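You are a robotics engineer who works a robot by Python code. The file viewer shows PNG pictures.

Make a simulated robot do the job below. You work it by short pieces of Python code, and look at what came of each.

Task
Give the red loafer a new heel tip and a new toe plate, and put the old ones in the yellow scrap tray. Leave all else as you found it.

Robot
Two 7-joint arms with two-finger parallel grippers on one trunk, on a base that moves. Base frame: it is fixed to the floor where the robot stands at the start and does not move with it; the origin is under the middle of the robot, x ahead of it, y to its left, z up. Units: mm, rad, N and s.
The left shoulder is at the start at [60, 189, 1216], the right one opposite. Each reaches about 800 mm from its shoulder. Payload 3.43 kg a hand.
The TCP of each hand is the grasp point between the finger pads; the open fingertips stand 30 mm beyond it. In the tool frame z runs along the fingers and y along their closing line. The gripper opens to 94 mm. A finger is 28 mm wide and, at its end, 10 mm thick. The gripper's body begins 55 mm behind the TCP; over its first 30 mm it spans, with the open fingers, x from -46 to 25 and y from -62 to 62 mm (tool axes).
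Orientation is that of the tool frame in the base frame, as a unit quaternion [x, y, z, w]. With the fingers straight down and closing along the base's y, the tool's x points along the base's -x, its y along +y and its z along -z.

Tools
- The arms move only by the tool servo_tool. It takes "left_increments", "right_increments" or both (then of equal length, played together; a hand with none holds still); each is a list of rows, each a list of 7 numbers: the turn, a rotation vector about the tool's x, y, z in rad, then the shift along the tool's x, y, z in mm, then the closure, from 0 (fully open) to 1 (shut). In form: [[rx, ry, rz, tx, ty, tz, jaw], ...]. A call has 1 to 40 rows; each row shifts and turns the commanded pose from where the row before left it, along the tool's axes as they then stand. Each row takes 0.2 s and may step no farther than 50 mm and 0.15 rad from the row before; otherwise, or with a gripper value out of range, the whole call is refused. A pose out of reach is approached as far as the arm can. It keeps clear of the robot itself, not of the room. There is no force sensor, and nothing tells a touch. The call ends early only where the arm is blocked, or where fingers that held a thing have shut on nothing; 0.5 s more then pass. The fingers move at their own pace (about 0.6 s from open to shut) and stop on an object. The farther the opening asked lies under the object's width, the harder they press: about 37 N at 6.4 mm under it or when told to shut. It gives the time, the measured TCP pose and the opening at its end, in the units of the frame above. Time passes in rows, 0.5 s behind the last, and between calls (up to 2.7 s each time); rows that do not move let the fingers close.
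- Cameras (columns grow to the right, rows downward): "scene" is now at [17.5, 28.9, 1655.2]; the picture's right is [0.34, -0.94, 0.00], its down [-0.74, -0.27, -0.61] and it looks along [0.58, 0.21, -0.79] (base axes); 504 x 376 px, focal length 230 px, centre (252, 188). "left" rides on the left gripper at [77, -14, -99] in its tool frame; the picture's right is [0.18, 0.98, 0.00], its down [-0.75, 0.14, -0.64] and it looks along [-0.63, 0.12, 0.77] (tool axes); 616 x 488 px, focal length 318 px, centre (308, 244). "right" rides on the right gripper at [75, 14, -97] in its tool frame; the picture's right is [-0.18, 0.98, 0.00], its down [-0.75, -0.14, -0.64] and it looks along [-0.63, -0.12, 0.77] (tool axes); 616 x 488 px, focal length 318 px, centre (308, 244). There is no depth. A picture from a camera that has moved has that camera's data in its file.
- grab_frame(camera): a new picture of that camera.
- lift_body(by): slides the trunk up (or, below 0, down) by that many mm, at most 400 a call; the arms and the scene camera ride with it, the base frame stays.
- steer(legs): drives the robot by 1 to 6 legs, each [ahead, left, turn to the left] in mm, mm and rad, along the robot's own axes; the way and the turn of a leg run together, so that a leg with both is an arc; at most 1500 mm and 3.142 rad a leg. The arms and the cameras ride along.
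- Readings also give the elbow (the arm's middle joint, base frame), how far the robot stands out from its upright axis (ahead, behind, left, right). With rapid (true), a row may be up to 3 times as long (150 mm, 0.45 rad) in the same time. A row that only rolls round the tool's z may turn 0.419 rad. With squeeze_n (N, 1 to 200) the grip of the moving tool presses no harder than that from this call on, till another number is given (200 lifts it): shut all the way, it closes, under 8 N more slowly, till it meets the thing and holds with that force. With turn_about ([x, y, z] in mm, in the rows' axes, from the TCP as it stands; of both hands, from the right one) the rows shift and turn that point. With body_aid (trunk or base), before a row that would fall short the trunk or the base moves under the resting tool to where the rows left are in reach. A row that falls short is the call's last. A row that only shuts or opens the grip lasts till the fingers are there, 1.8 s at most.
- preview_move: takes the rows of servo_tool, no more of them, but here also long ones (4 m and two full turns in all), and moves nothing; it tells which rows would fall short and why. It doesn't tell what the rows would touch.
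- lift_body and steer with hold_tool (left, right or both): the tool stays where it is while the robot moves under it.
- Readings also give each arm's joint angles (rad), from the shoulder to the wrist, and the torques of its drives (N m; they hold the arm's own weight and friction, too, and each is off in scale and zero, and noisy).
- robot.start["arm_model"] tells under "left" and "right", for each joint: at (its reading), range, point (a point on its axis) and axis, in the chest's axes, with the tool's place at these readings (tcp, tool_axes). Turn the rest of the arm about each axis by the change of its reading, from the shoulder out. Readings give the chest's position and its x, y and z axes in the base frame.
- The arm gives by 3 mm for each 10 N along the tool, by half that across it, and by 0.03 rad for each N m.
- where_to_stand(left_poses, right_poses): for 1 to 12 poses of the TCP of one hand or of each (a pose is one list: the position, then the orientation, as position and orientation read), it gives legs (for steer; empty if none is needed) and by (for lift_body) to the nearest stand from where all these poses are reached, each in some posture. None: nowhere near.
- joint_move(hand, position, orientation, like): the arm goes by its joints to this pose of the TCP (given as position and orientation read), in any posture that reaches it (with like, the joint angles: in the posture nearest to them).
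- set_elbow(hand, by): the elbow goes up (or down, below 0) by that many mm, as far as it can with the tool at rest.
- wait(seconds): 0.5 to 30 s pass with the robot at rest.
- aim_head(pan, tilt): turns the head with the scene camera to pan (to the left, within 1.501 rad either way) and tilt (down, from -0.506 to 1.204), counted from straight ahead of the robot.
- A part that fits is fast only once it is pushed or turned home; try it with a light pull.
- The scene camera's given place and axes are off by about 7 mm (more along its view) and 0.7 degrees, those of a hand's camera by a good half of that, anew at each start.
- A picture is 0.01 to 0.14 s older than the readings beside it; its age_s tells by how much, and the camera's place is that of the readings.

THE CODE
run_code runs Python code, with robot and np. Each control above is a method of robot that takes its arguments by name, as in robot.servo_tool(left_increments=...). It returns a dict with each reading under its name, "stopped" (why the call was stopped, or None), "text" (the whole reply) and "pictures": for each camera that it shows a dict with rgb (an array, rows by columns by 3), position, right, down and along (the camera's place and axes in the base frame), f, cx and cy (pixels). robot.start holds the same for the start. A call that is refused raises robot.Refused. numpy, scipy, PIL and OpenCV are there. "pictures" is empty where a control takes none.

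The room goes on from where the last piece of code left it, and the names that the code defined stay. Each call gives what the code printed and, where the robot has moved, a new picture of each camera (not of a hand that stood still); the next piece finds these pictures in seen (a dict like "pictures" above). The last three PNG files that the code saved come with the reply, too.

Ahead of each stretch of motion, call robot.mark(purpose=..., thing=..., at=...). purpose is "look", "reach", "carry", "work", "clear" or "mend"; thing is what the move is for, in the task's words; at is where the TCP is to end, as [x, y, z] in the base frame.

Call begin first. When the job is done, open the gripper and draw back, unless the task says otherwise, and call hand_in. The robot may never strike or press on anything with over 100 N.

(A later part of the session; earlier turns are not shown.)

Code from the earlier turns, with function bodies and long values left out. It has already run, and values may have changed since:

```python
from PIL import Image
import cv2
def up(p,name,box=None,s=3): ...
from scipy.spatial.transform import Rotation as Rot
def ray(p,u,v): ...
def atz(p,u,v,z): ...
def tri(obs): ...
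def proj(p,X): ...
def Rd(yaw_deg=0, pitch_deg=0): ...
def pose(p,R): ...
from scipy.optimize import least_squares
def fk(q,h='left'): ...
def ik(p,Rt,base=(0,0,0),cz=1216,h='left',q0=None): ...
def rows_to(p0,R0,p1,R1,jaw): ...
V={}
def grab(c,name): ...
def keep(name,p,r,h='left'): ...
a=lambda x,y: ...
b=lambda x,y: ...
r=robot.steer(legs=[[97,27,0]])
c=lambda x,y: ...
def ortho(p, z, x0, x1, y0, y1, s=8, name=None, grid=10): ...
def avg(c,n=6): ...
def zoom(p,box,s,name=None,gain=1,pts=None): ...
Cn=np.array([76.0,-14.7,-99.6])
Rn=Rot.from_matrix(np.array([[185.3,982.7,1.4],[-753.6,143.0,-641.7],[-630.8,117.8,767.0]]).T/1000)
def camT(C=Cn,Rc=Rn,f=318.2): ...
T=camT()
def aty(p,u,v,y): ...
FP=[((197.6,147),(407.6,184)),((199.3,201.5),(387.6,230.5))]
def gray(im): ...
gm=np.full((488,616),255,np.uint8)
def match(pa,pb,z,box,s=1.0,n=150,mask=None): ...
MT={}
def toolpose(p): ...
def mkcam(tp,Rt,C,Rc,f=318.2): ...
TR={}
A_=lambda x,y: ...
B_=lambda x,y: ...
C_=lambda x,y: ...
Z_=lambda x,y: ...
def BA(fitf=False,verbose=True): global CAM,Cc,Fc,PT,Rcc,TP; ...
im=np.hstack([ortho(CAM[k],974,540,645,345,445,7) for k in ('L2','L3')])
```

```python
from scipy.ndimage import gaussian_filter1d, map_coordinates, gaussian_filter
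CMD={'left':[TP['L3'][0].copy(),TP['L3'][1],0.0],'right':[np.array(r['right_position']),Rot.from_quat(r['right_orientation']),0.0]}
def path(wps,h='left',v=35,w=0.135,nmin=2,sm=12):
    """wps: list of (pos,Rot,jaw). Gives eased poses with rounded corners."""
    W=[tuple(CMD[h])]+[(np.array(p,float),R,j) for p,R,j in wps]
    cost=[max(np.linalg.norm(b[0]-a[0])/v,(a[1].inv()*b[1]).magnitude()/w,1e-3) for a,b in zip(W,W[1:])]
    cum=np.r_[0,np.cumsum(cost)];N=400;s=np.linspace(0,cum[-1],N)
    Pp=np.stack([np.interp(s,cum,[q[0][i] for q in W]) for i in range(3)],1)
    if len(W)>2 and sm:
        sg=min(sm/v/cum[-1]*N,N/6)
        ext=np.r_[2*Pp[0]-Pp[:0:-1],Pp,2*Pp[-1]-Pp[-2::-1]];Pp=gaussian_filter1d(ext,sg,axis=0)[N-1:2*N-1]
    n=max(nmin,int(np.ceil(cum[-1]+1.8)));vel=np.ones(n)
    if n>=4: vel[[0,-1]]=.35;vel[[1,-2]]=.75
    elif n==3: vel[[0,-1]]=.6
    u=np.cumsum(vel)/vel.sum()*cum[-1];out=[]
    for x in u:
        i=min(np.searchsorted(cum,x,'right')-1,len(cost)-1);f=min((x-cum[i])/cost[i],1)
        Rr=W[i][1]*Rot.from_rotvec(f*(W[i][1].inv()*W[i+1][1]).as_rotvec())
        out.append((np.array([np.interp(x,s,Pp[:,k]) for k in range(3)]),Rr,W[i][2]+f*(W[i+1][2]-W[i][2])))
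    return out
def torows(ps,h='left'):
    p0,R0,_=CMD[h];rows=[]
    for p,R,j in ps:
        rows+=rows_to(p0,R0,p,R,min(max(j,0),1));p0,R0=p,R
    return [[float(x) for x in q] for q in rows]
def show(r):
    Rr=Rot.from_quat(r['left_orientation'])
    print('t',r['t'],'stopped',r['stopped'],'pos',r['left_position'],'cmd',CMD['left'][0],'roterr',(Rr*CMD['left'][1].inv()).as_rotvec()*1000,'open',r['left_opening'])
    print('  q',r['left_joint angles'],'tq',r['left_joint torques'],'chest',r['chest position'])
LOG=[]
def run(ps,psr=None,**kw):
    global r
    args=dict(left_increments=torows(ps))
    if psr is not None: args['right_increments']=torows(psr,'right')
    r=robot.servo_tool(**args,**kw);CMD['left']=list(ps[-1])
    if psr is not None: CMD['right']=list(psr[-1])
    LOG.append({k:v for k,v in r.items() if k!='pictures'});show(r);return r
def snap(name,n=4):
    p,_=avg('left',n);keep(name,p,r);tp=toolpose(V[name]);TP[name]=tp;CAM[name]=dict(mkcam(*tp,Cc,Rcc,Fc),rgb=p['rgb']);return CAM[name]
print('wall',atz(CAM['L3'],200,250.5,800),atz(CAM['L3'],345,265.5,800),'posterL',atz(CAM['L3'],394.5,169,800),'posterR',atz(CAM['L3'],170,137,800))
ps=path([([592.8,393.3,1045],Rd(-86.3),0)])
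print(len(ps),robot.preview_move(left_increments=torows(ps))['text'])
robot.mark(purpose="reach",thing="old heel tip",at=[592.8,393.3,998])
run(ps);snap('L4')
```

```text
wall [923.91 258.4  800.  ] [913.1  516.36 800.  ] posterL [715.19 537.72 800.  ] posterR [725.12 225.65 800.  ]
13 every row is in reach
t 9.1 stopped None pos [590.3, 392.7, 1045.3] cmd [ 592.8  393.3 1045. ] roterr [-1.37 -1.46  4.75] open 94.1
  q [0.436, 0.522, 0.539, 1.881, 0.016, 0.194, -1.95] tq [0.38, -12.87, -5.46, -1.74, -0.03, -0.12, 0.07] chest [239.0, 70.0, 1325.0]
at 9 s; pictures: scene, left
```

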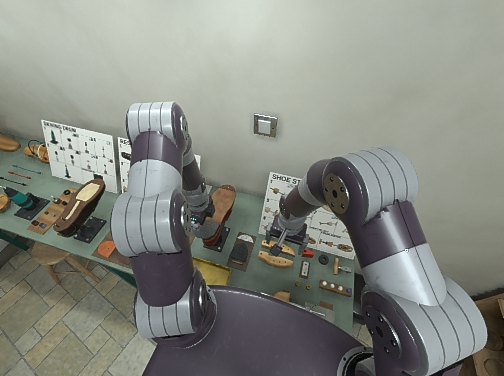

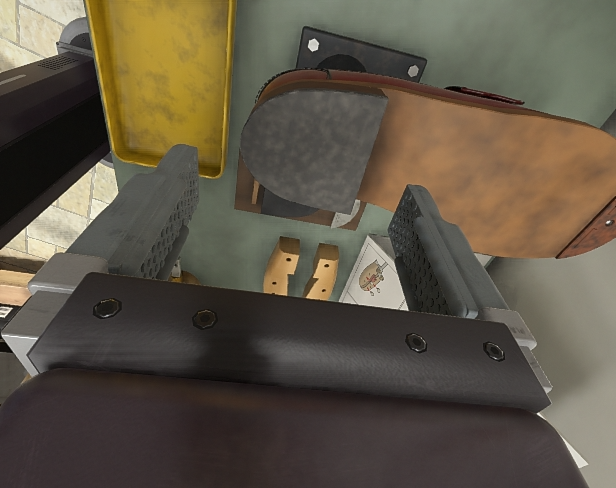

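```python
def hp(im,sg=12):
    g=gray(im).astype(np.float32);d=g-cv2.GaussianBlur(g,(0,0),sg);return np.clip(128+d/np.sqrt(cv2.GaussianBlur(d*d,(0,0),sg*1.5)+1)*35,0,255).astype(np.uint8)
def track(name,keys,X,s=3,half=7,search=4,sg=4,minc=0.7):
    """NCC patch tracking in top views about the 3-D point X; keys[0] is the template."""
    X=np.array(X,float);obs=[(keys[0],*proj(CAM[keys[0]],X))];H=half+search
    f=lambda k:(lambda g:g-cv2.GaussianBlur(g,(0,0),sg*s))(gray(ortho(CAM[k],X[2],X[0]-H,X[0]+H+1e-6,X[1]-H,X[1]+H+1e-6,s,grid=0)).astype(np.float32))
    m=int(search*s);t=f(keys[0])[m:-m,m:-m];cs=[]
    for k in keys[1:]:
        c=cv2.matchTemplate(f(k),t,cv2.TM_CCOEFF_NORMED);i,j=np.unravel_index(c.argmax(),c.shape);cs.append(round(float(c.max()),2))
        if c.max()<minc or not(0<i<c.shape[0]-1 and 0<j<c.shape[1]-1):continue
        g=np.array([c[i+1,j]-c[i-1,j],c[i,j+1]-c[i,j-1]])/2;hx=(c[i+1,j+1]-c[i+1,j-1]-c[i-1,j+1]+c[i-1,j-1])/4
        Hs=np.array([[c[i+1,j]+c[i-1,j]-2*c[i,j],hx],[hx,c[i,j+1]+c[i,j-1]-2*c[i,j]]]);d=np.clip(-np.linalg.solve(Hs,g),-1,1)
        obs.append((k,*proj(CAM[k],X-[(i+d[0]-m)/s,(j+d[1]-m)/s,0])))
    if len(obs)>1:TR[name]=obs
    return cs
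for i,(x,y) in enumerate([(615,375),(615,395),(613,415),(600,374),(600,394),(598,413),(585,378),(585,393),(584,408),(571,392)]):
    print(track(f'ht{i}',['L3','L2','L4'],[x,y,972.5],search=4,sg=3),end=' ')
print(proj(CAM['L4'],PT['bolt_l']),proj(CAM['L4'],PT['oh_l']),proj(CAM['L4'],PT['oh_r']))
zoom(V['L4'],(225,20,435,240),6,'a.png',1.4)
zoom(V['L4'],(530,170,616,270),10,'b.png',1.4)
```

```text
[0.94, 0.95] [0.94, 0.94] [0.95, 0.95] [0.96, 0.96] [0.96, 0.95] [0.96, 0.97] [0.96, 0.95] [0.96, 0.95] [0.95, 0.95] [0.96, 0.96] [313.34  45.57] [388.83  99.82] [348.91 217.09]
at 9 s; pictures: a.png, b.png
```

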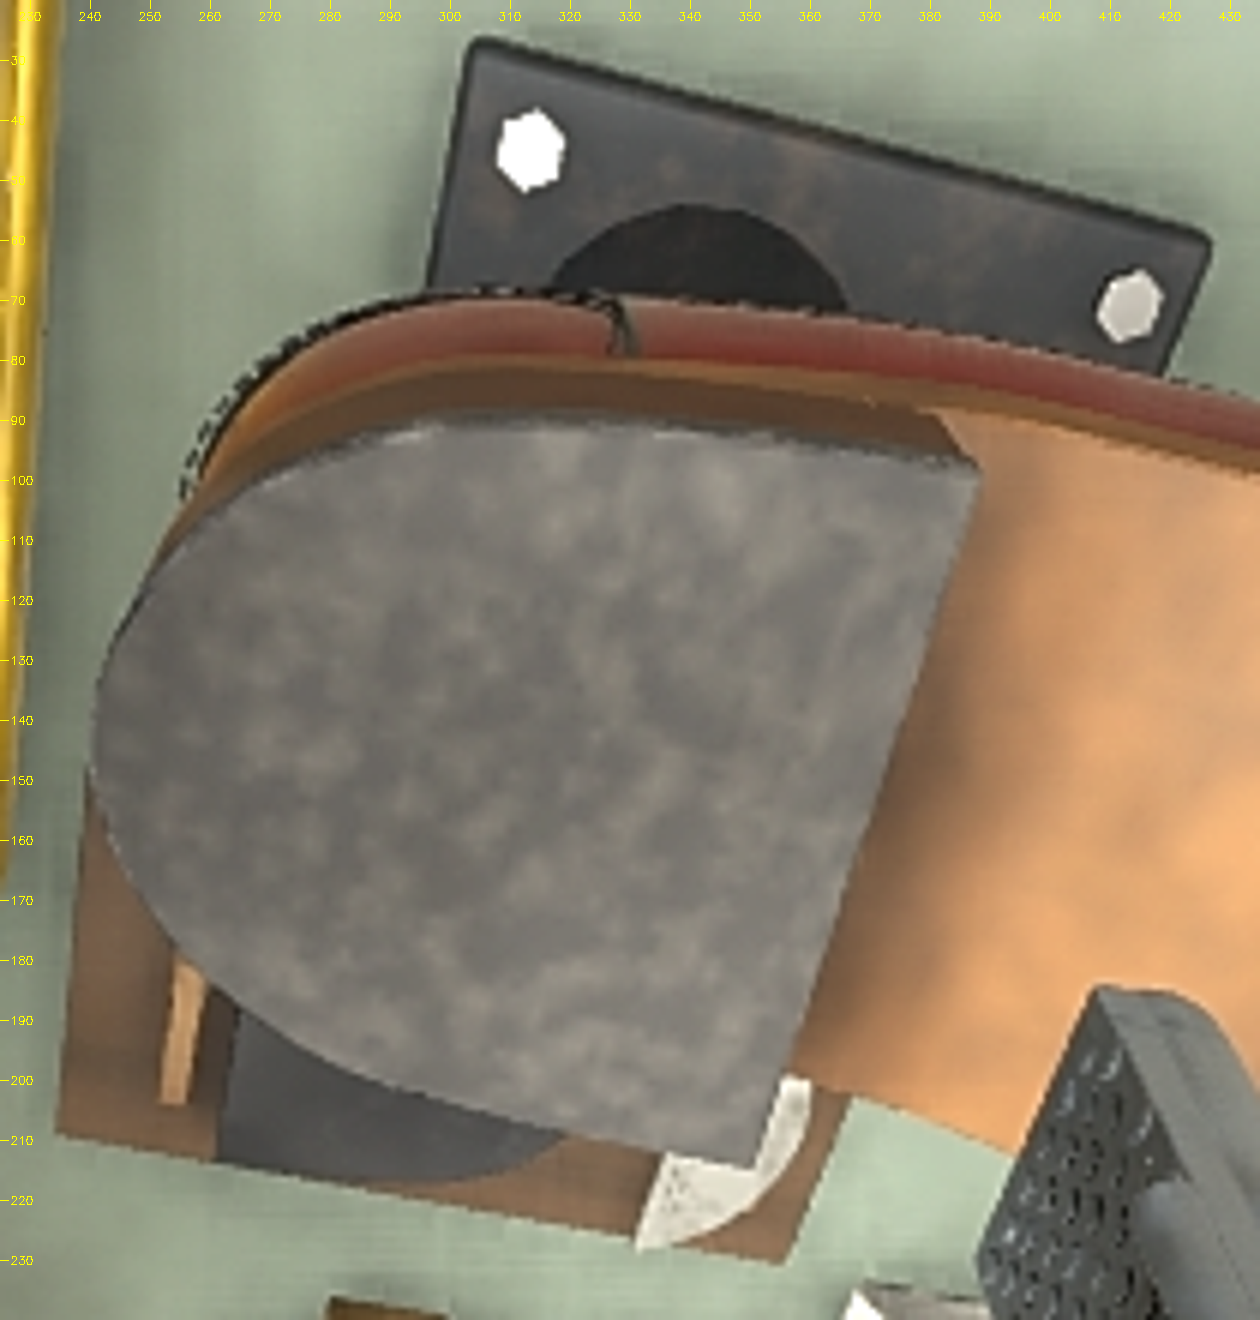

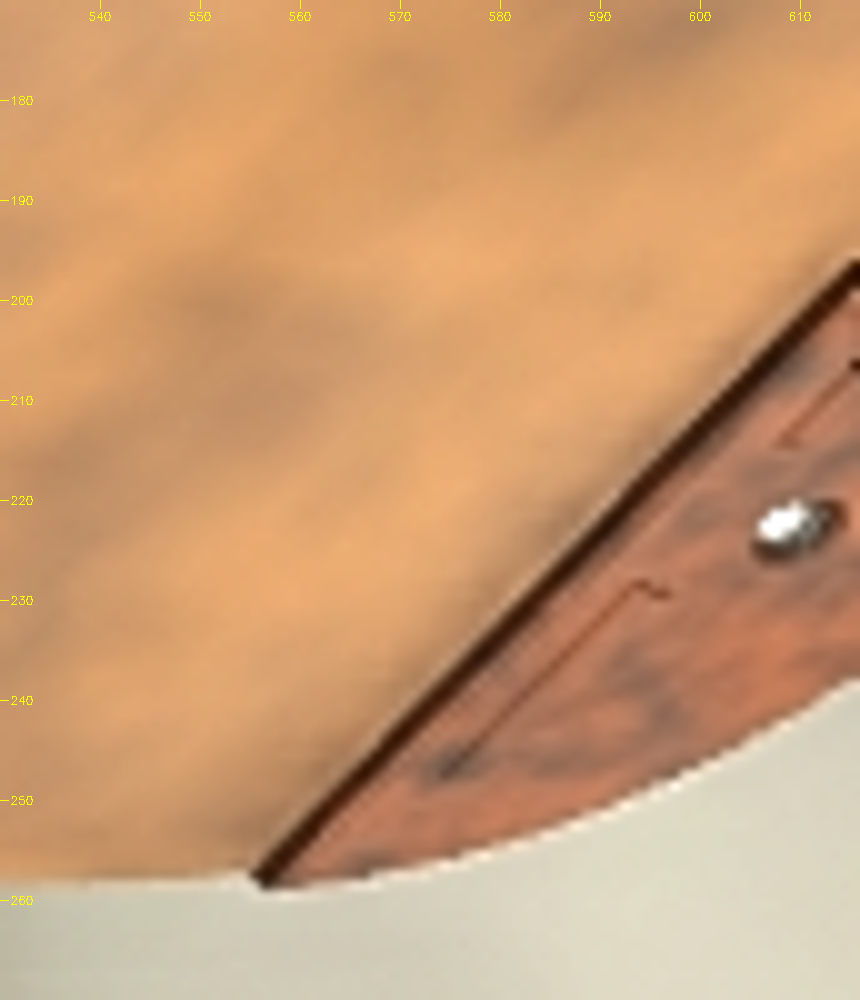

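```python
D_=lambda x,y:('L4',225+x/6,20+y/6)
TR['bolt_l'].append(D_(531,151));TR['oh_r']=[('L2',279.2,236.7),C_(444,547),D_(753,1168)];TR['oh_l']=[('L2',351.5,243),C_(811,588),D_(982,469)]
TR['nt_r']=[A_(170,642),C_(71,385),D_(636,1251)]
TR['mat_fr']=[A_(165,730),C_(81,493),D_(783,1265)]
TR['mat_nr']=[Z_(169,150),A_(145,80),D_(55,1134)]
TR['ot_r']=[C_(391,1114),('L4',556.3,259.3)]
BA()
im=np.hstack([ortho(CAM[k],np.mean([PT[f'ht{i}'][2] for i in range(10)]),540,645,345,445,7) for k in ('L3','L4')]);Image.fromarray(im).save('a.png')
print(TP['L4'][0],(TP['L4'][1]*CMD['left'][1].inv()).as_rotvec()*1000)
```

```text
mount [0.1  3.33 0.22 0.96 1.64 0.84 0.15 0.  ] sd [0.34 0.29 0.43 1.4  1.6  1.67 0.19 0.01] med px 0.030840875584189575 cost 58.97241363773951
{'L0': [-0.2, -0.1, 0.1, -0.1, 0.2, 0.2], 'L1': [-0.0, -0.2, -0.5, -0.8, 0.4, 0.4], 'L2': [0.1, 0.4, 0.7, 0.1, -0.7, -0.0], 'L3': [0.2, -0.2, -0.8, 0.8, 0.1, -0.2], 'L4': [-0.1, 0.0, 0.5, 0.0, -0.0, -0.5]}
bolt_r [594.64 363.2  812.26] 0.04
bolt_l [592.32 424.95 813.09] 0.12
mat_fl [702.36 313.71 800.86] 0.11
big [708.14 496.7  800.46] 0.23
hole [677.35 269.23 812.91] 0.08
oh_r [632.97 359.15 970.88] 0.33
oh_l [627.97 432.71 970.29] 0.53
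nh_r [576.01 234.99 815.23] 0.25
nh_l [573.69 308.46 814.29] 0.41
ht0 [615.21 374.98 971.41] 0.08
ht1 [615.14 394.96 971.58] 0.1
ht2 [613.18 415.03 971.6 ] 0.04
ht3 [600.24 373.94 971.39] 0.03
ht4 [600.2  393.98 971.5 ] 0.04
ht5 [598.15 413.01 971.61] 0.06
ht6 [585.23 377.94 971.37] 0.03
ht7 [585.16 392.96 971.46] 0.05
ht8 [584.18 408.01 971.52] 0.05
ht9 [571.18 391.92 971.48] 0.11
nt_r [668.71 231.82 811.51] 0.32
mat_fr [705.54 228.42 800.58] 0.07
mat_nr [541.54 223.2  801.17] 0.18
ot_r [797.17 358.52 969.34] 0.17
[ 591.74  393.28 1045.43] [-1.65 -3.03  3.76]
at 9 s; pictures: a.png
```

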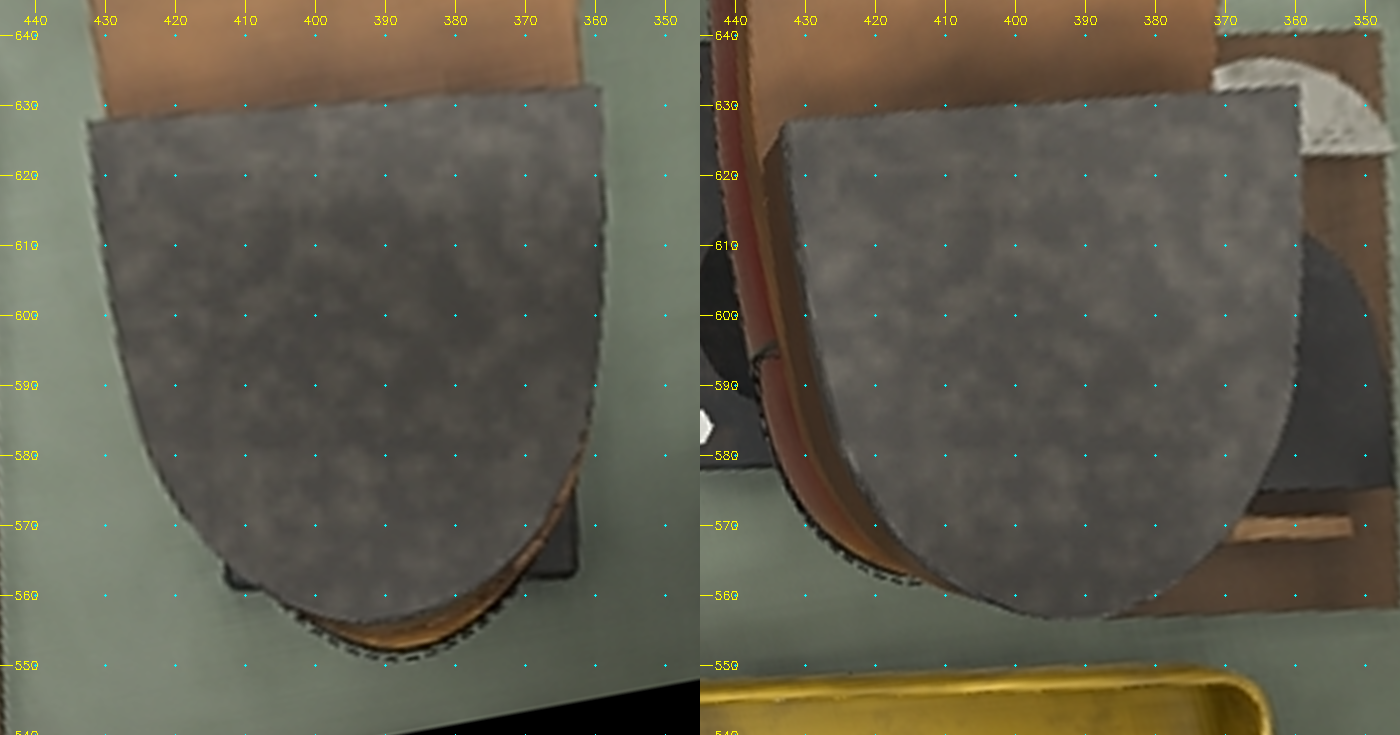

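```python
def atx(p,u,v,x):
    o,d=ray(p,u,v);return o+d*(x-o[0])/d[0]
print([atx(CAM['L1'],332,v,556.5) for v in (287.7,283.8,275.5)],[atx(CAM['L2'],323,v,556.5) for v in (172.7,169.8,162.2)])
robot.mark(purpose="reach",thing="old heel tip",at=[593.4,393.3,997])
run(path([([594.0,393.3,997.0],Rd(-86.3),0.08)],v=25));snap('L5')
def locate(name,ref,pts,search=4,half=7,sg=3,minc=0.75,s=4):
    """refines the tool pose of a view from patches of known 3-D place in a reference view"""
    for it in range(2):
        ob=[]
        for X in pts:
            TR.pop('_tmp',None);cs=track('_tmp',[ref,name],X,s=s,half=half,search=search,sg=sg,minc=minc)
            if '_tmp' in TR: ob.append((np.array(X),np.array(TR.pop('_tmp')[1][1:])))
        t0,R0=toolpose(V[name])
        def res(x):
            c=mkcam(t0+x[:3],Rot.from_rotvec(x[3:]/1000)*R0,Cc,Rcc,Fc)
            return np.r_[np.concatenate([proj(c,X)-u for X,u in ob])/0.25,x[:3]/0.7,x[3:]/1.5]
        sl=least_squares(res,np.zeros(6),loss='soft_l1');x=sl.x
        TP[name]=(t0+x[:3],Rot.from_rotvec(x[3:]/1000)*R0);CAM[name]=dict(mkcam(*TP[name],Cc,Rcc,Fc),rgb=V[name]['rgb'])
    print(name,len(ob),'tcp',TP[name][0],'corr',x,'rot vs cmd',(TP[name][1]*CMD['left'][1].inv()).as_rotvec()*1000,'px',np.abs(sl.fun[:-6]).max()*.25)
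    return ob
HT=[PT[f'ht{i}'] for i in range(10)]
locate('L5','L4',HT)
```

```text
[array([556.5 , 387.86, 971.31]), array([556.5 , 388.22, 965.19]), array([556.5 , 389.02, 951.61])] [array([556.5 , 387.08, 972.05]), array([556.5 , 387.28, 966.62]), array([556.5 , 387.84, 951.55])]
t 10.3 stopped None pos [591.6, 391.4, 996.8] cmd [594.  393.3 997. ] roterr [-5.75  2.65  4.75] open 88.3
  q [0.431, 0.661, 0.583, 1.787, 0.035, 0.11, -1.963] tq [0.38, -14.12, -5.25, -1.14, 0.03, -0.16, 0.0] chest [239.1, 70.0, 1325.0]
L5 10 tcp [592.59 391.75 997.34] corr [-0.55 -0.07  0.85  0.05 -0.02 -0.37] rot vs cmd [-5.35  1.03  3.81] px 0.12003183141416685
at 10 s; pictures: scene, left
```

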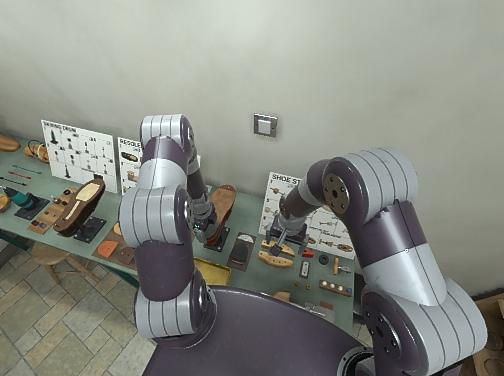

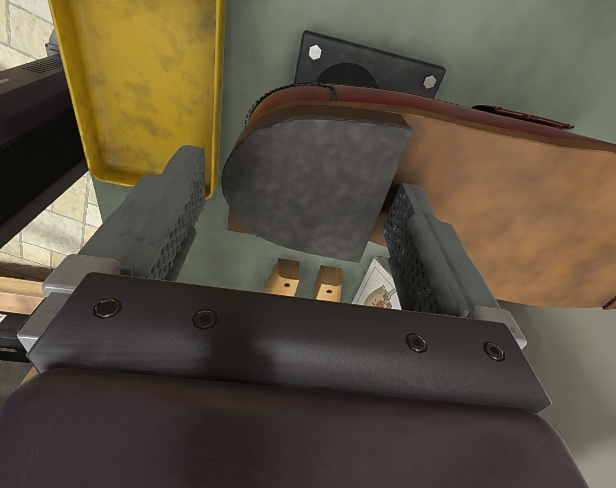

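```python
def grip(j,**kw):
    p,R,_=CMD['left'];return run([(p,R,j)],**kw)
robot.mark(purpose="reach",thing="old heel tip",at=[593.4,393.3,997])
grip(1.0);snap('L6');locate('L6','L5',HT)
```

```text
t 11.5 stopped None pos [591.6, 392.1, 997.6] cmd [594.  393.3 997. ] roterr [-0.09  2.83  4.75] open 73.6
  q [0.426, 0.663, 0.574, 1.794, -0.031, 0.11, -1.894] tq [-0.13, -12.83, -4.4, 0.14, 0.02, 0.3, 0.01] chest [239.4, 70.4, 1324.9]
L6 10 tcp [593.42 392.36 998.39] corr [ 0.16 -0.1   0.22  0.25 -0.1  -0.4 ] rot vs cmd [1.68 2.17 3.21] px 0.12253241246207836
at 12 s; pictures: scene, left
```

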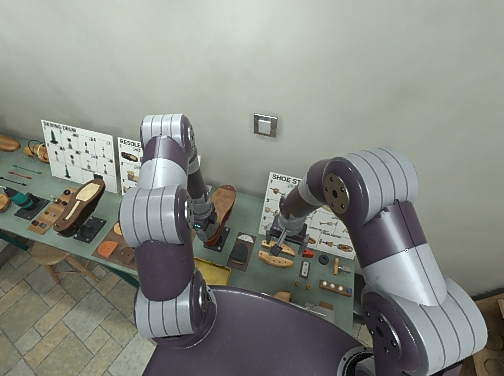

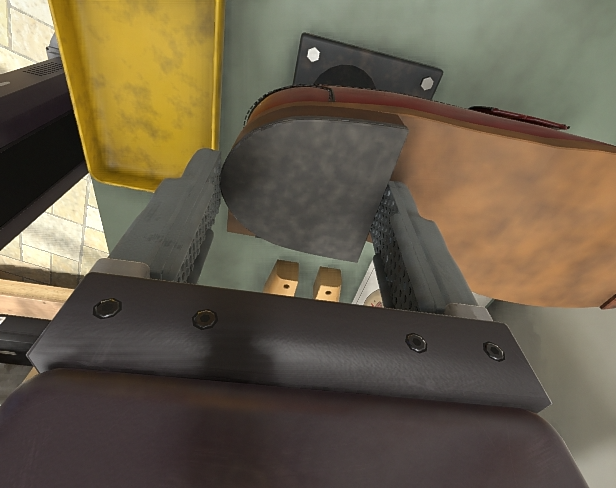

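```python
def vert(dzs,j=None):
    p,R,j0=CMD['left'];return [(p+[0,0,z],R,j0 if j is None else j) for z in np.cumsum(dzs)]
robot.mark(purpose="work",thing="old heel tip",at=[593.4,393.3,1024])
run(vert([1.5,2,2,2,2.5,3,4,5,5]));snap('L7')
zoom(V['L7'],(190,50,440,280),5,'a.png',1.4)
```

```text
t 13.7 stopped None pos [592.1, 392.5, 1026.1] cmd [ 594.   393.3 1024. ] roterr [-0.09  2.83  3.29] open 73.6
  q [0.429, 0.588, 0.552, 1.841, -0.019, 0.162, -1.909] tq [0.15, -12.99, -5.82, -2.05, -0.07, -0.02, 0.09] chest [238.5, 69.9, 1325.0]
at 14 s; pictures: scene, left, a.png
```

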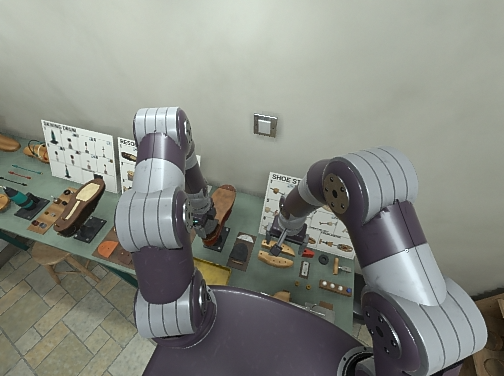

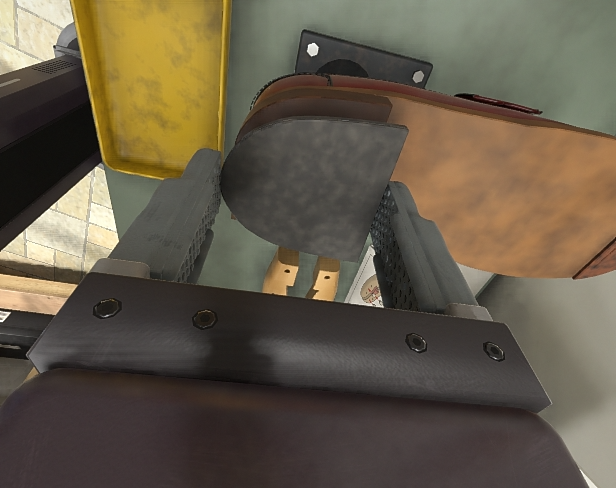

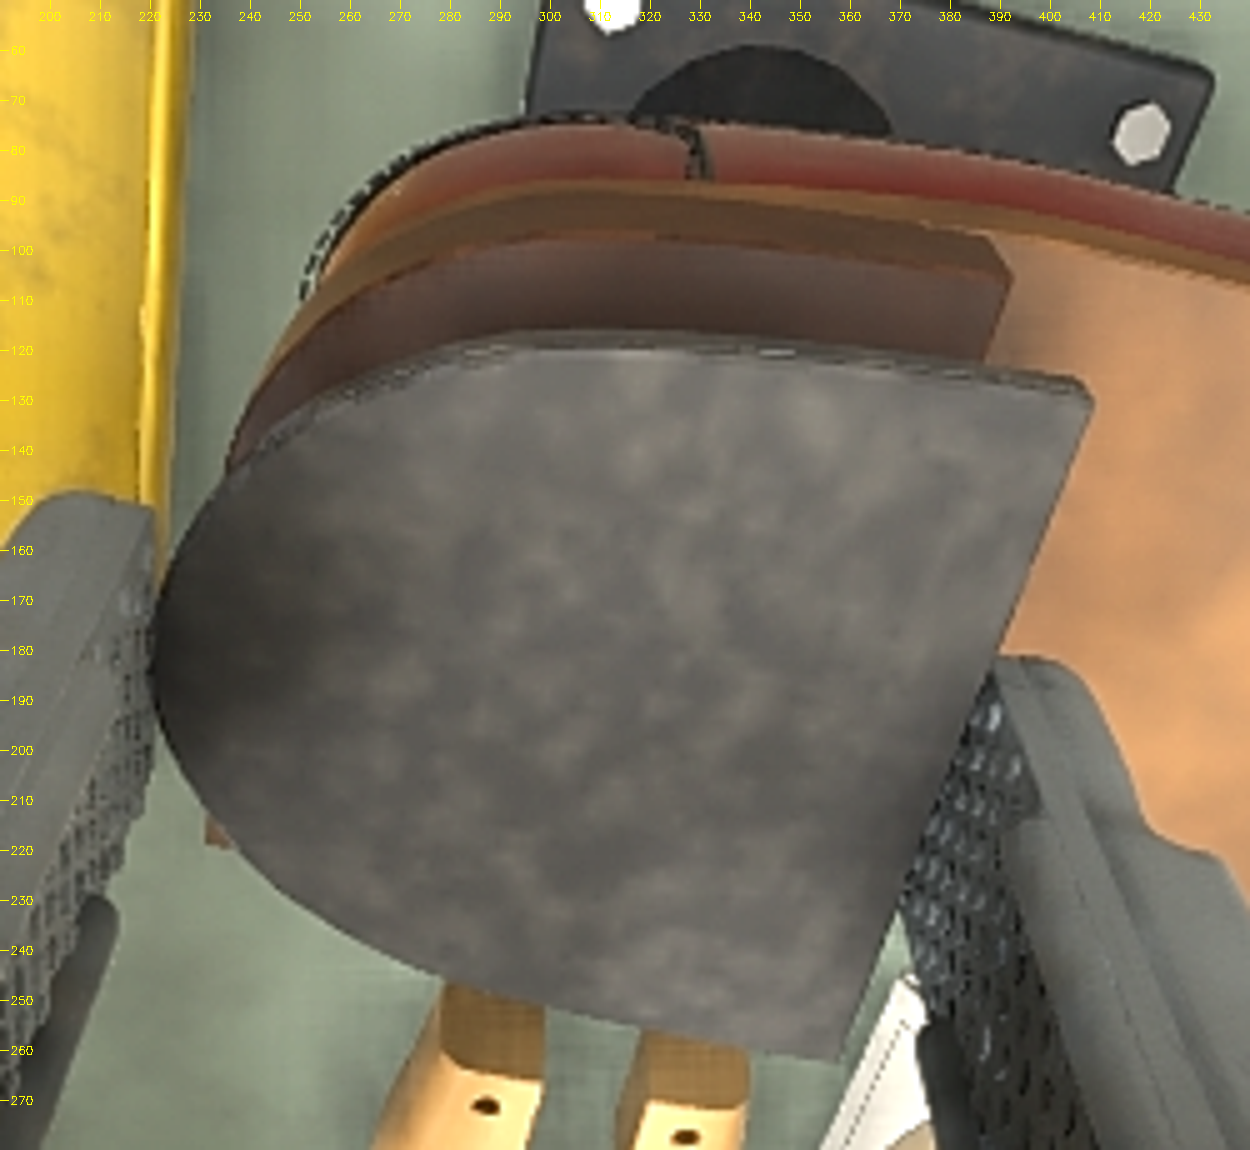

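```python
im=np.hstack([ortho(CAM[k],824,395,555,255,475,3) for k in ('L0','L1')]);im2=np.hstack([ortho(CAM[k],824,395,555,255,475,3) for k in ('L2','L4')]);Image.fromarray(np.vstack([im,im2])).save('a.png')
def held(name,zt,s=7):
    # top view in tool axes, drawn as if the hand stood at the origin with yaw -90
    c=dict(mkcam(np.zeros(3),Rd(-90),Cc,Rcc,Fc),rgb=V[name]['rgb']);return c,ortho(c,-zt,-50,50,-50,50,s)
Image.fromarray(np.hstack([held('L6',26.9)[1],held('L7',26.9)[1]])).save('b.png')
for k in('L6','L7'):CAM['h'+k]=held(k,26.9)[0]
ob=[]
for x,y in [(20,-20),(20,0),(20,20),(0,-20),(0,0),(0,20),(-15,-12),(-15,12)]:
    track('_t',['hL6','hL7'],[x,y,-26.9],sg=3);o=TR.pop('_t',None)
    if o:ob.append((np.array([x,y,0]),np.array(o[1][1:])))
sl=least_squares(lambda x:np.concatenate([proj(CAM['hL7'],Rot.from_rotvec(x[3:]/1000).apply(X)+x[:3]+[0,0,-26.9])-u for X,u in ob]),np.zeros(6));print(sl.x,np.abs(sl.fun).max())
```

```text
[-0.   -0.04 -0.04 -0.44 -0.26  0.11] 0.060313163347473164
at 14 s; pictures: a.png, b.png
```

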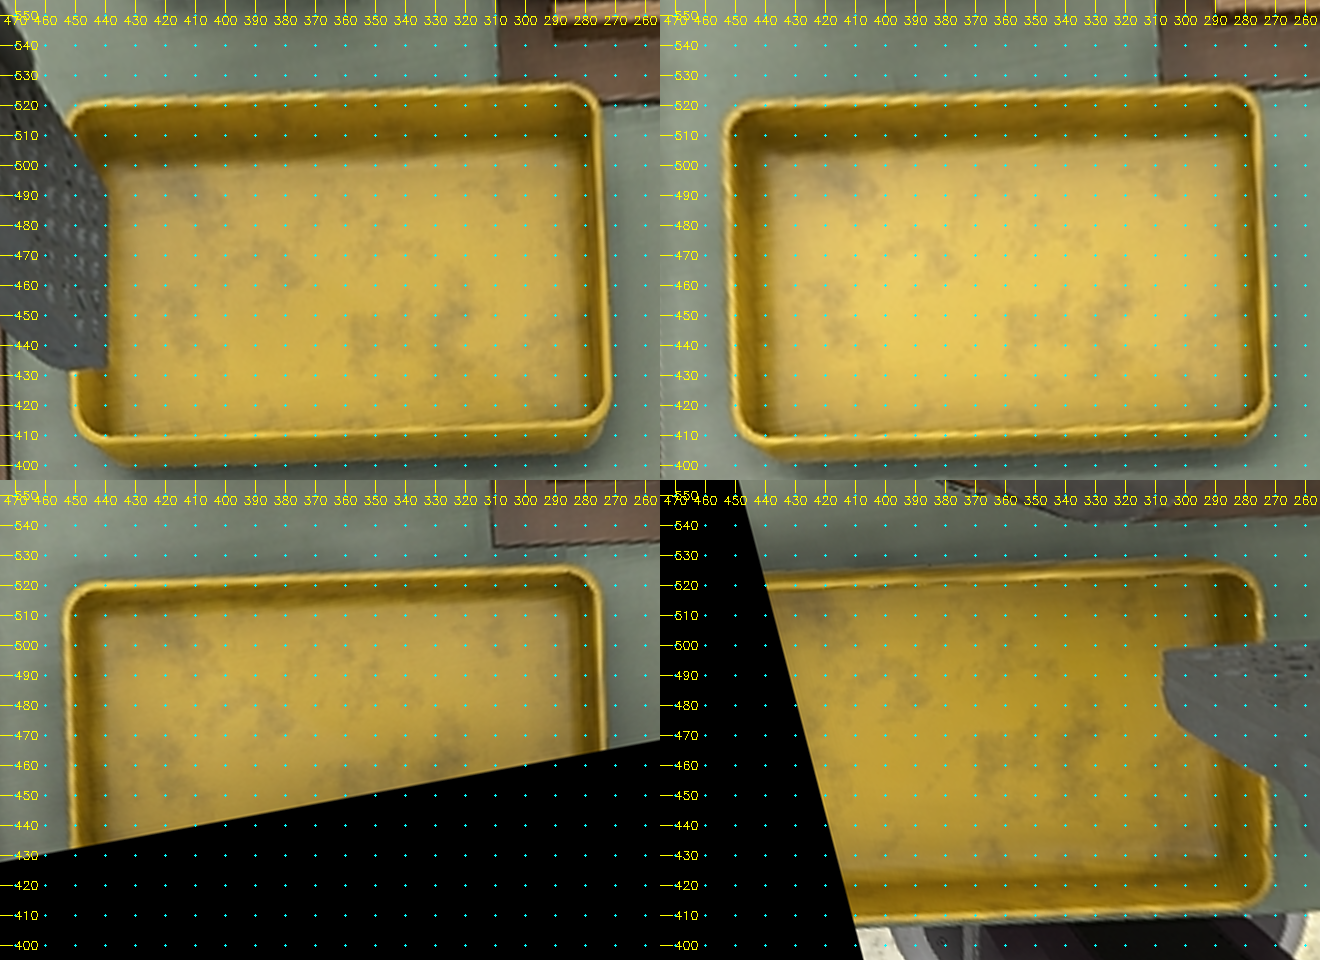

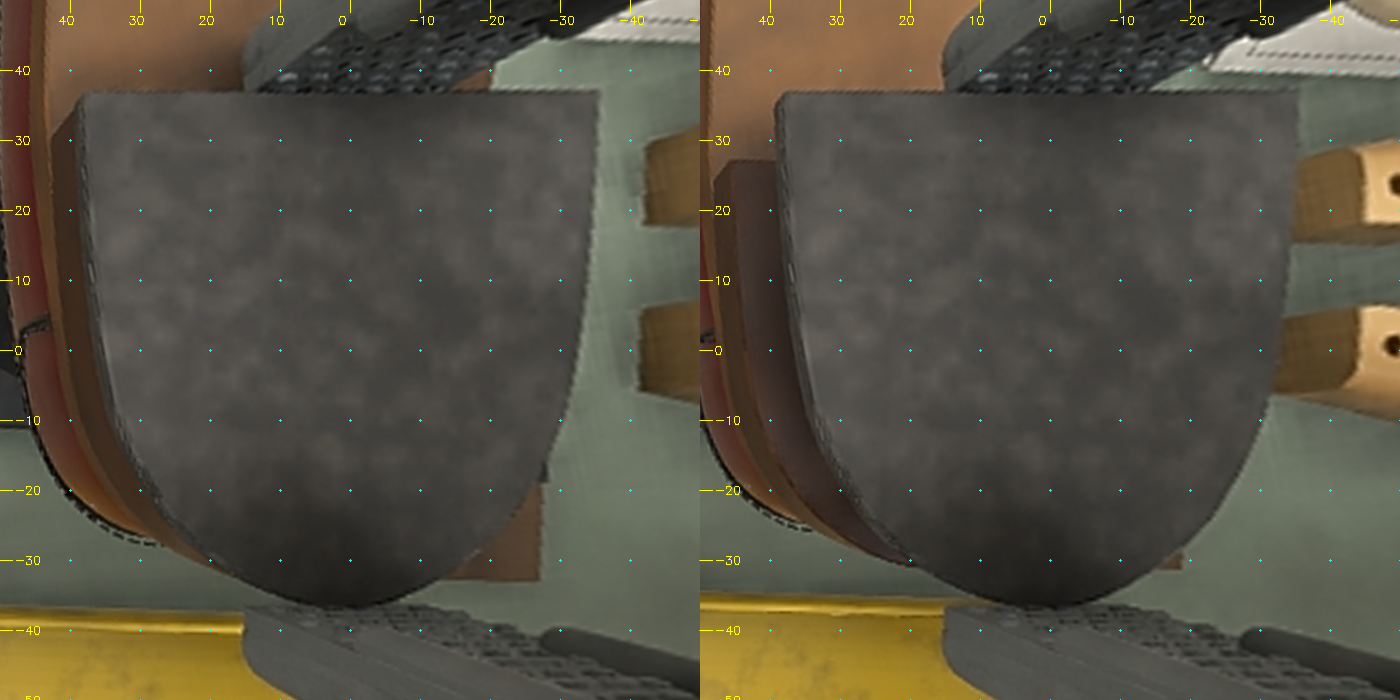

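```python
ps=path([([475,391,1022],Rd(-52),1),([467,390,915],Rd(-8),1),([467,390,856],Rd(2),1)],sm=18)
pv=robot.preview_move(left_increments=torows(ps))['text'];print(len(ps),pv)
if pv.startswith('every'):
    robot.mark(purpose="carry",thing="old heel tip to the yellow scrap tray",at=[467,390,845])
    run(ps);snap('L8')
```

```text
14 every row is in reach
t 16.8 stopped None pos [465.0, 388.4, 856.8] cmd [467. 390. 856.] roterr [-2.1   5.96  1.09] open 73.6
  q [0.661, 0.908, 1.052, 1.478, 0.007, -0.295, -0.63] tq [0.01, -12.32, -3.05, 1.48, 0.02, -0.14, 0.03] chest [238.8, 70.3, 1324.9]
at 17 s; pictures: scene, left
```

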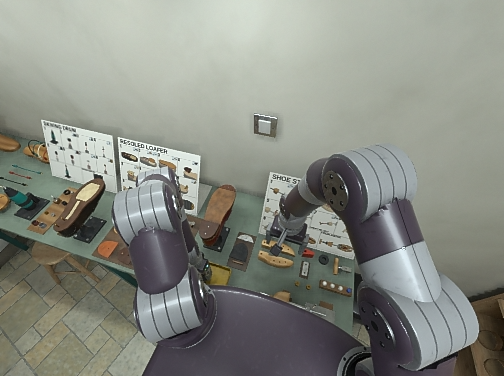

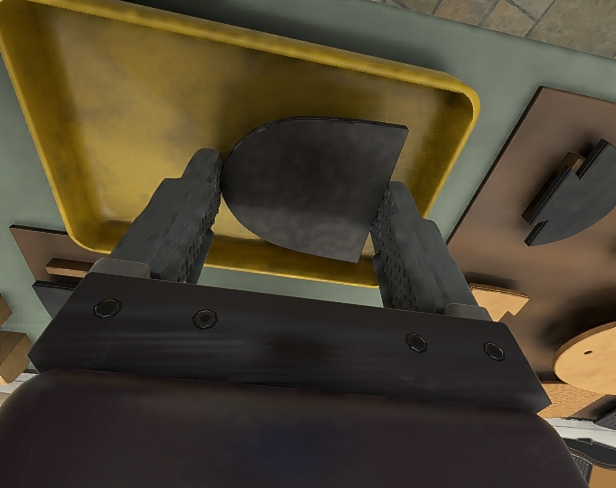

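```python
p,_=avg('scene',6);V['S8']=p
zoom(p,(190,178,260,275),12,'a.png',1.5)
zoom(V['L8'],(0,210,130,330),9,'b.png',2.0)
for X in [(455,322,803),(480,310,803),(440,335,803)]:
    cs=track('_t',['L0','L1','L8'],X,s=2,half=14,search=5,sg=6,minc=.5);o=TR.pop('_t',None)
    print(cs,o and tri([(CAM[k],u,v) for k,u,v in o]))
```

```text
[0.97, 0.58] (array([455.1, 322. , 803.4]), [0.3, 0.1, 0.2])
[0.81, 0.11] (array([481.4, 310. , 800.7]), [0.0, 0.0])
[0.92, 0.65] (array([441.3, 335.1, 801.1]), [0.4, 0.4, 0.8])
at 17 s; pictures: a.png, b.png
```

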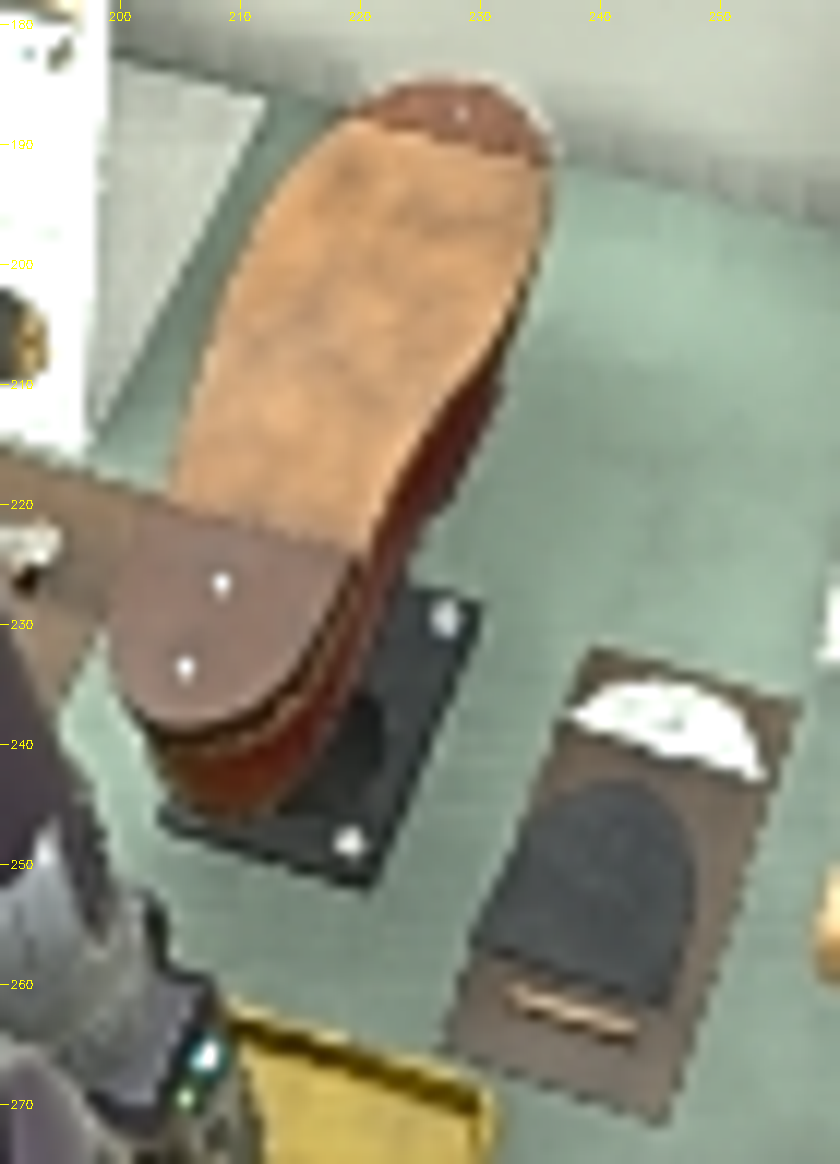

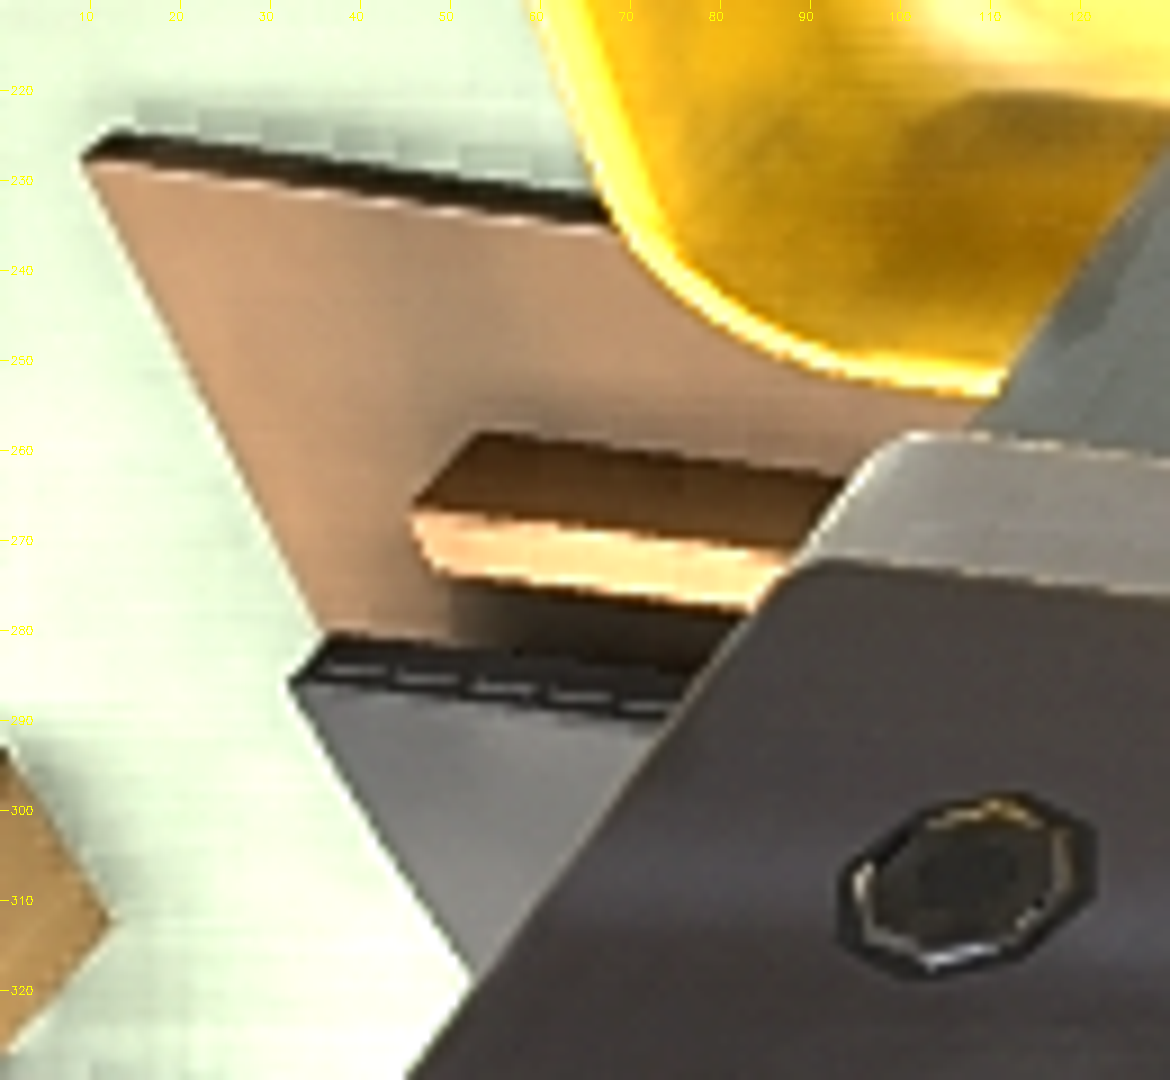

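```python
robot.mark(purpose="carry",thing="old heel tip to the yellow scrap tray",at=[467,390,838])
run(vert([-6,-6,-4,-2]));snap('L9')
def slip(ka,kb,zt,pts,**kw):
    for k in(ka,kb):CAM['h'+k]=held(k,zt)[0]
    ob=[]
    for x,y in pts:
        track('_t',['h'+ka,'h'+kb],[x,y,-zt],sg=3,**kw);o=TR.pop('_t',None)
        if o:ob.append((np.array([x,y,0]),np.array(o[1][1:])))
    if len(ob)<3:print('slip: too few',len(ob));return
    sl=least_squares(lambda x:np.concatenate([proj(CAM['h'+kb],Rot.from_rotvec(x[3:]/1000).apply(X)+x[:3]+[0,0,-zt])-u for X,u in ob]),np.zeros(6));print('slip',len(ob),sl.x,np.abs(sl.fun).max())
HP=[(20,-20),(20,0),(20,20),(0,-20),(0,0),(0,20),(-15,-12),(-15,12)]
slip('L8','L9',26.9,HP)
```

```text
t 18.0 stopped None pos [465.2, 389.9, 839.0] cmd [467. 390. 838.] roterr [-0.1   6.    1.09] open 73.6
  q [0.665, 0.979, 1.044, 1.415, 0.007, -0.293, -0.634] tq [1.14, -12.23, -2.66, 1.41, -0.09, -0.05, 0.02] chest [238.8, 70.3, 1324.8]
slip 8 [-0.01  0.03  0.11  0.62  2.21  0.49] 0.09646979560977798
at 18 s; pictures: scene, left
```

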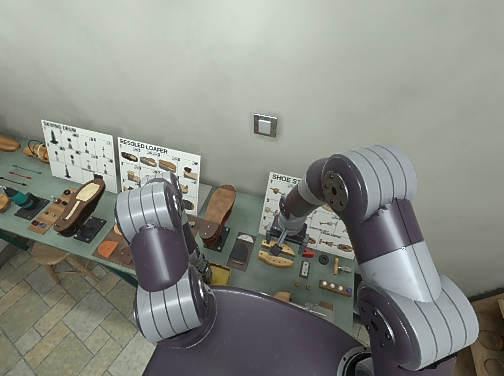

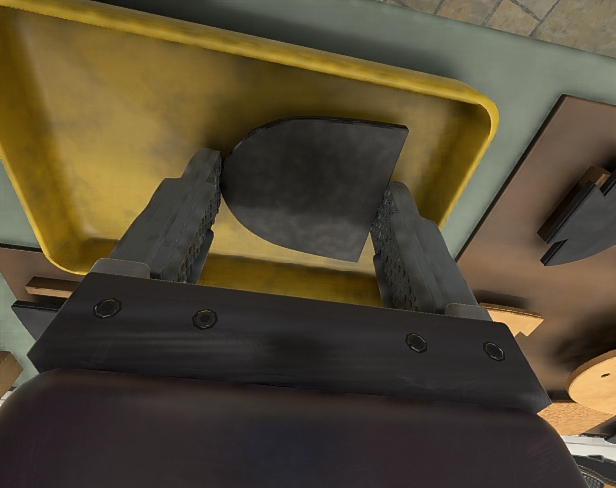

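```python
robot.mark(purpose="carry",thing="old heel tip to the yellow scrap tray",at=[467,390,835])
run(vert([-2,-1.5]))
robot.mark(purpose="clear",thing="old heel tip",at=[467,385,885])
grip(0.12);snap('L10')
ps=path([([467,388,885],Rd(3),0.12),([495,285,900],Rd(70),0),([611.8,272.9,882],Rd(91.8),0)],sm=14)
def side(ps,p1,h='right'):
    p0,R0,j=CMD[h];n=len(ps);u=np.arange(1,n+1)/n;u=3*u**2-2*u**3
    return [(p0+(np.array(p1)-p0)*x,R0,j) for x in u]
psr=side(ps,[575,-15,1090])
pv=robot.preview_move(left_increments=torows(ps),right_increments=torows(psr,'right'))['text'];print(len(ps),pv)
if pv.startswith('every'):
    robot.mark(purpose="reach",thing="new heel tip",at=[611.8,272.9,841])
    run(ps,psr);snap('L11')
Image.fromarray(V['L10']['rgb']).save('a.png')
```

```text
t 18.6 stopped None pos [465.4, 389.8, 834.9] cmd [467.  390.  834.5] roterr [-0.1   6.    1.09] open 73.6
  q [0.665, 0.993, 1.042, 1.403, 0.007, -0.291, -0.634] tq [-0.09, -11.61, -2.64, 1.13, 0.14, -0.12, 0.02] chest [238.8, 70.3, 1324.8]
t 19.1 stopped None pos [465.4, 389.3, 835.0] cmd [467.  390.  834.5] roterr [ 0.07 -4.   -0.91] open 82.6
  q [0.667, 0.991, 1.045, 1.405, -0.003, -0.304, -0.625] tq [0.78, -11.55, -2.88, 1.08, -0.03, -0.08, 0.02] chest [238.7, 70.2, 1324.8]
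16 every row is in reach
t 23.5 stopped None pos [611.3, 271.4, 882.9] cmd [611.8 272.9 882. ] roterr [ 1.44 -1.39 -0.3 ] open 92.0
  q [0.049, 0.96, 0.749, 1.447, 0.124, -0.016, 1.431] tq [0.59, -14.18, -4.8, -0.82, 0.03, -0.14, 0.01] chest [237.1, 68.6, 1324.7]
at 24 s; pictures: scene, right, left, a.png
```

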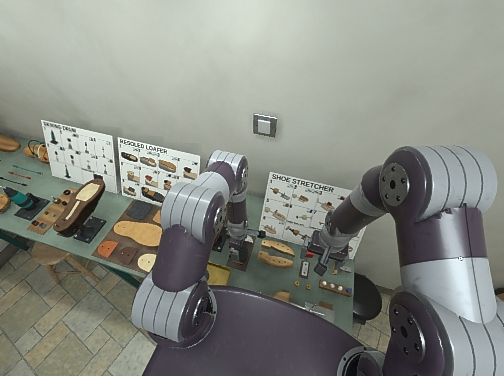

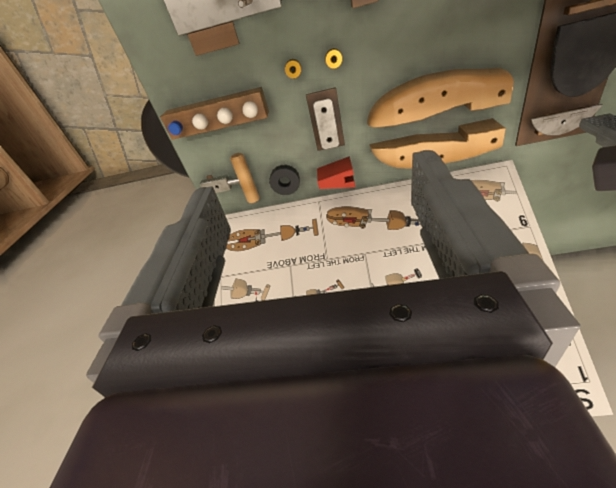

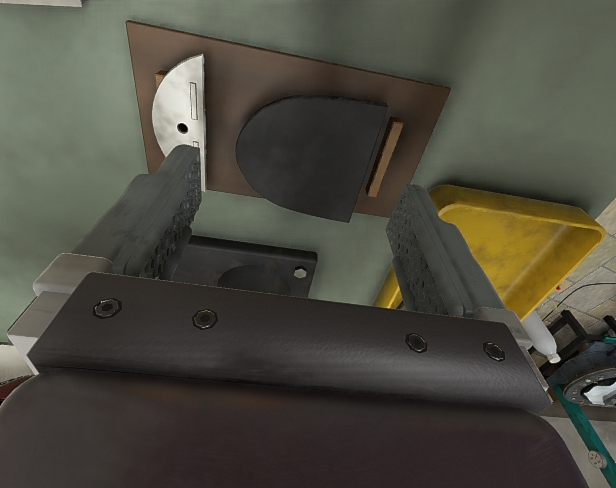

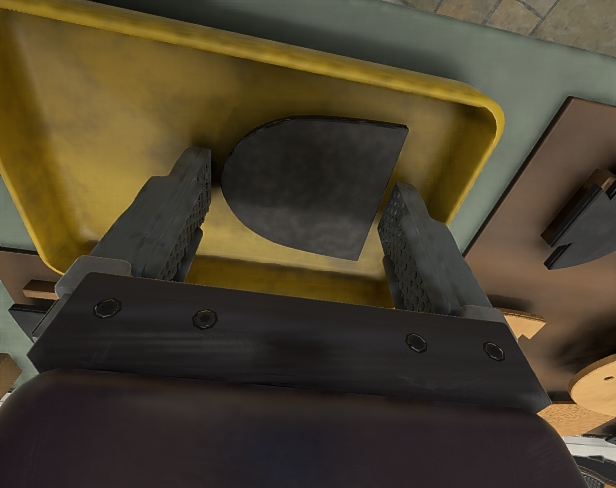

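```python
slip('L9','L10',26.9,HP)
zoom(V['L11'],(225,75,460,290),6,'a.png',2.0)
zoom(V['L11'],(115,10,235,205),6,'b.png',1.2)
```

```text
slip 8 [ 0.16  0.05 -0.93  5.36  5.38 -1.92] 0.12786487530271984
at 24 s; pictures: a.png, b.png
```

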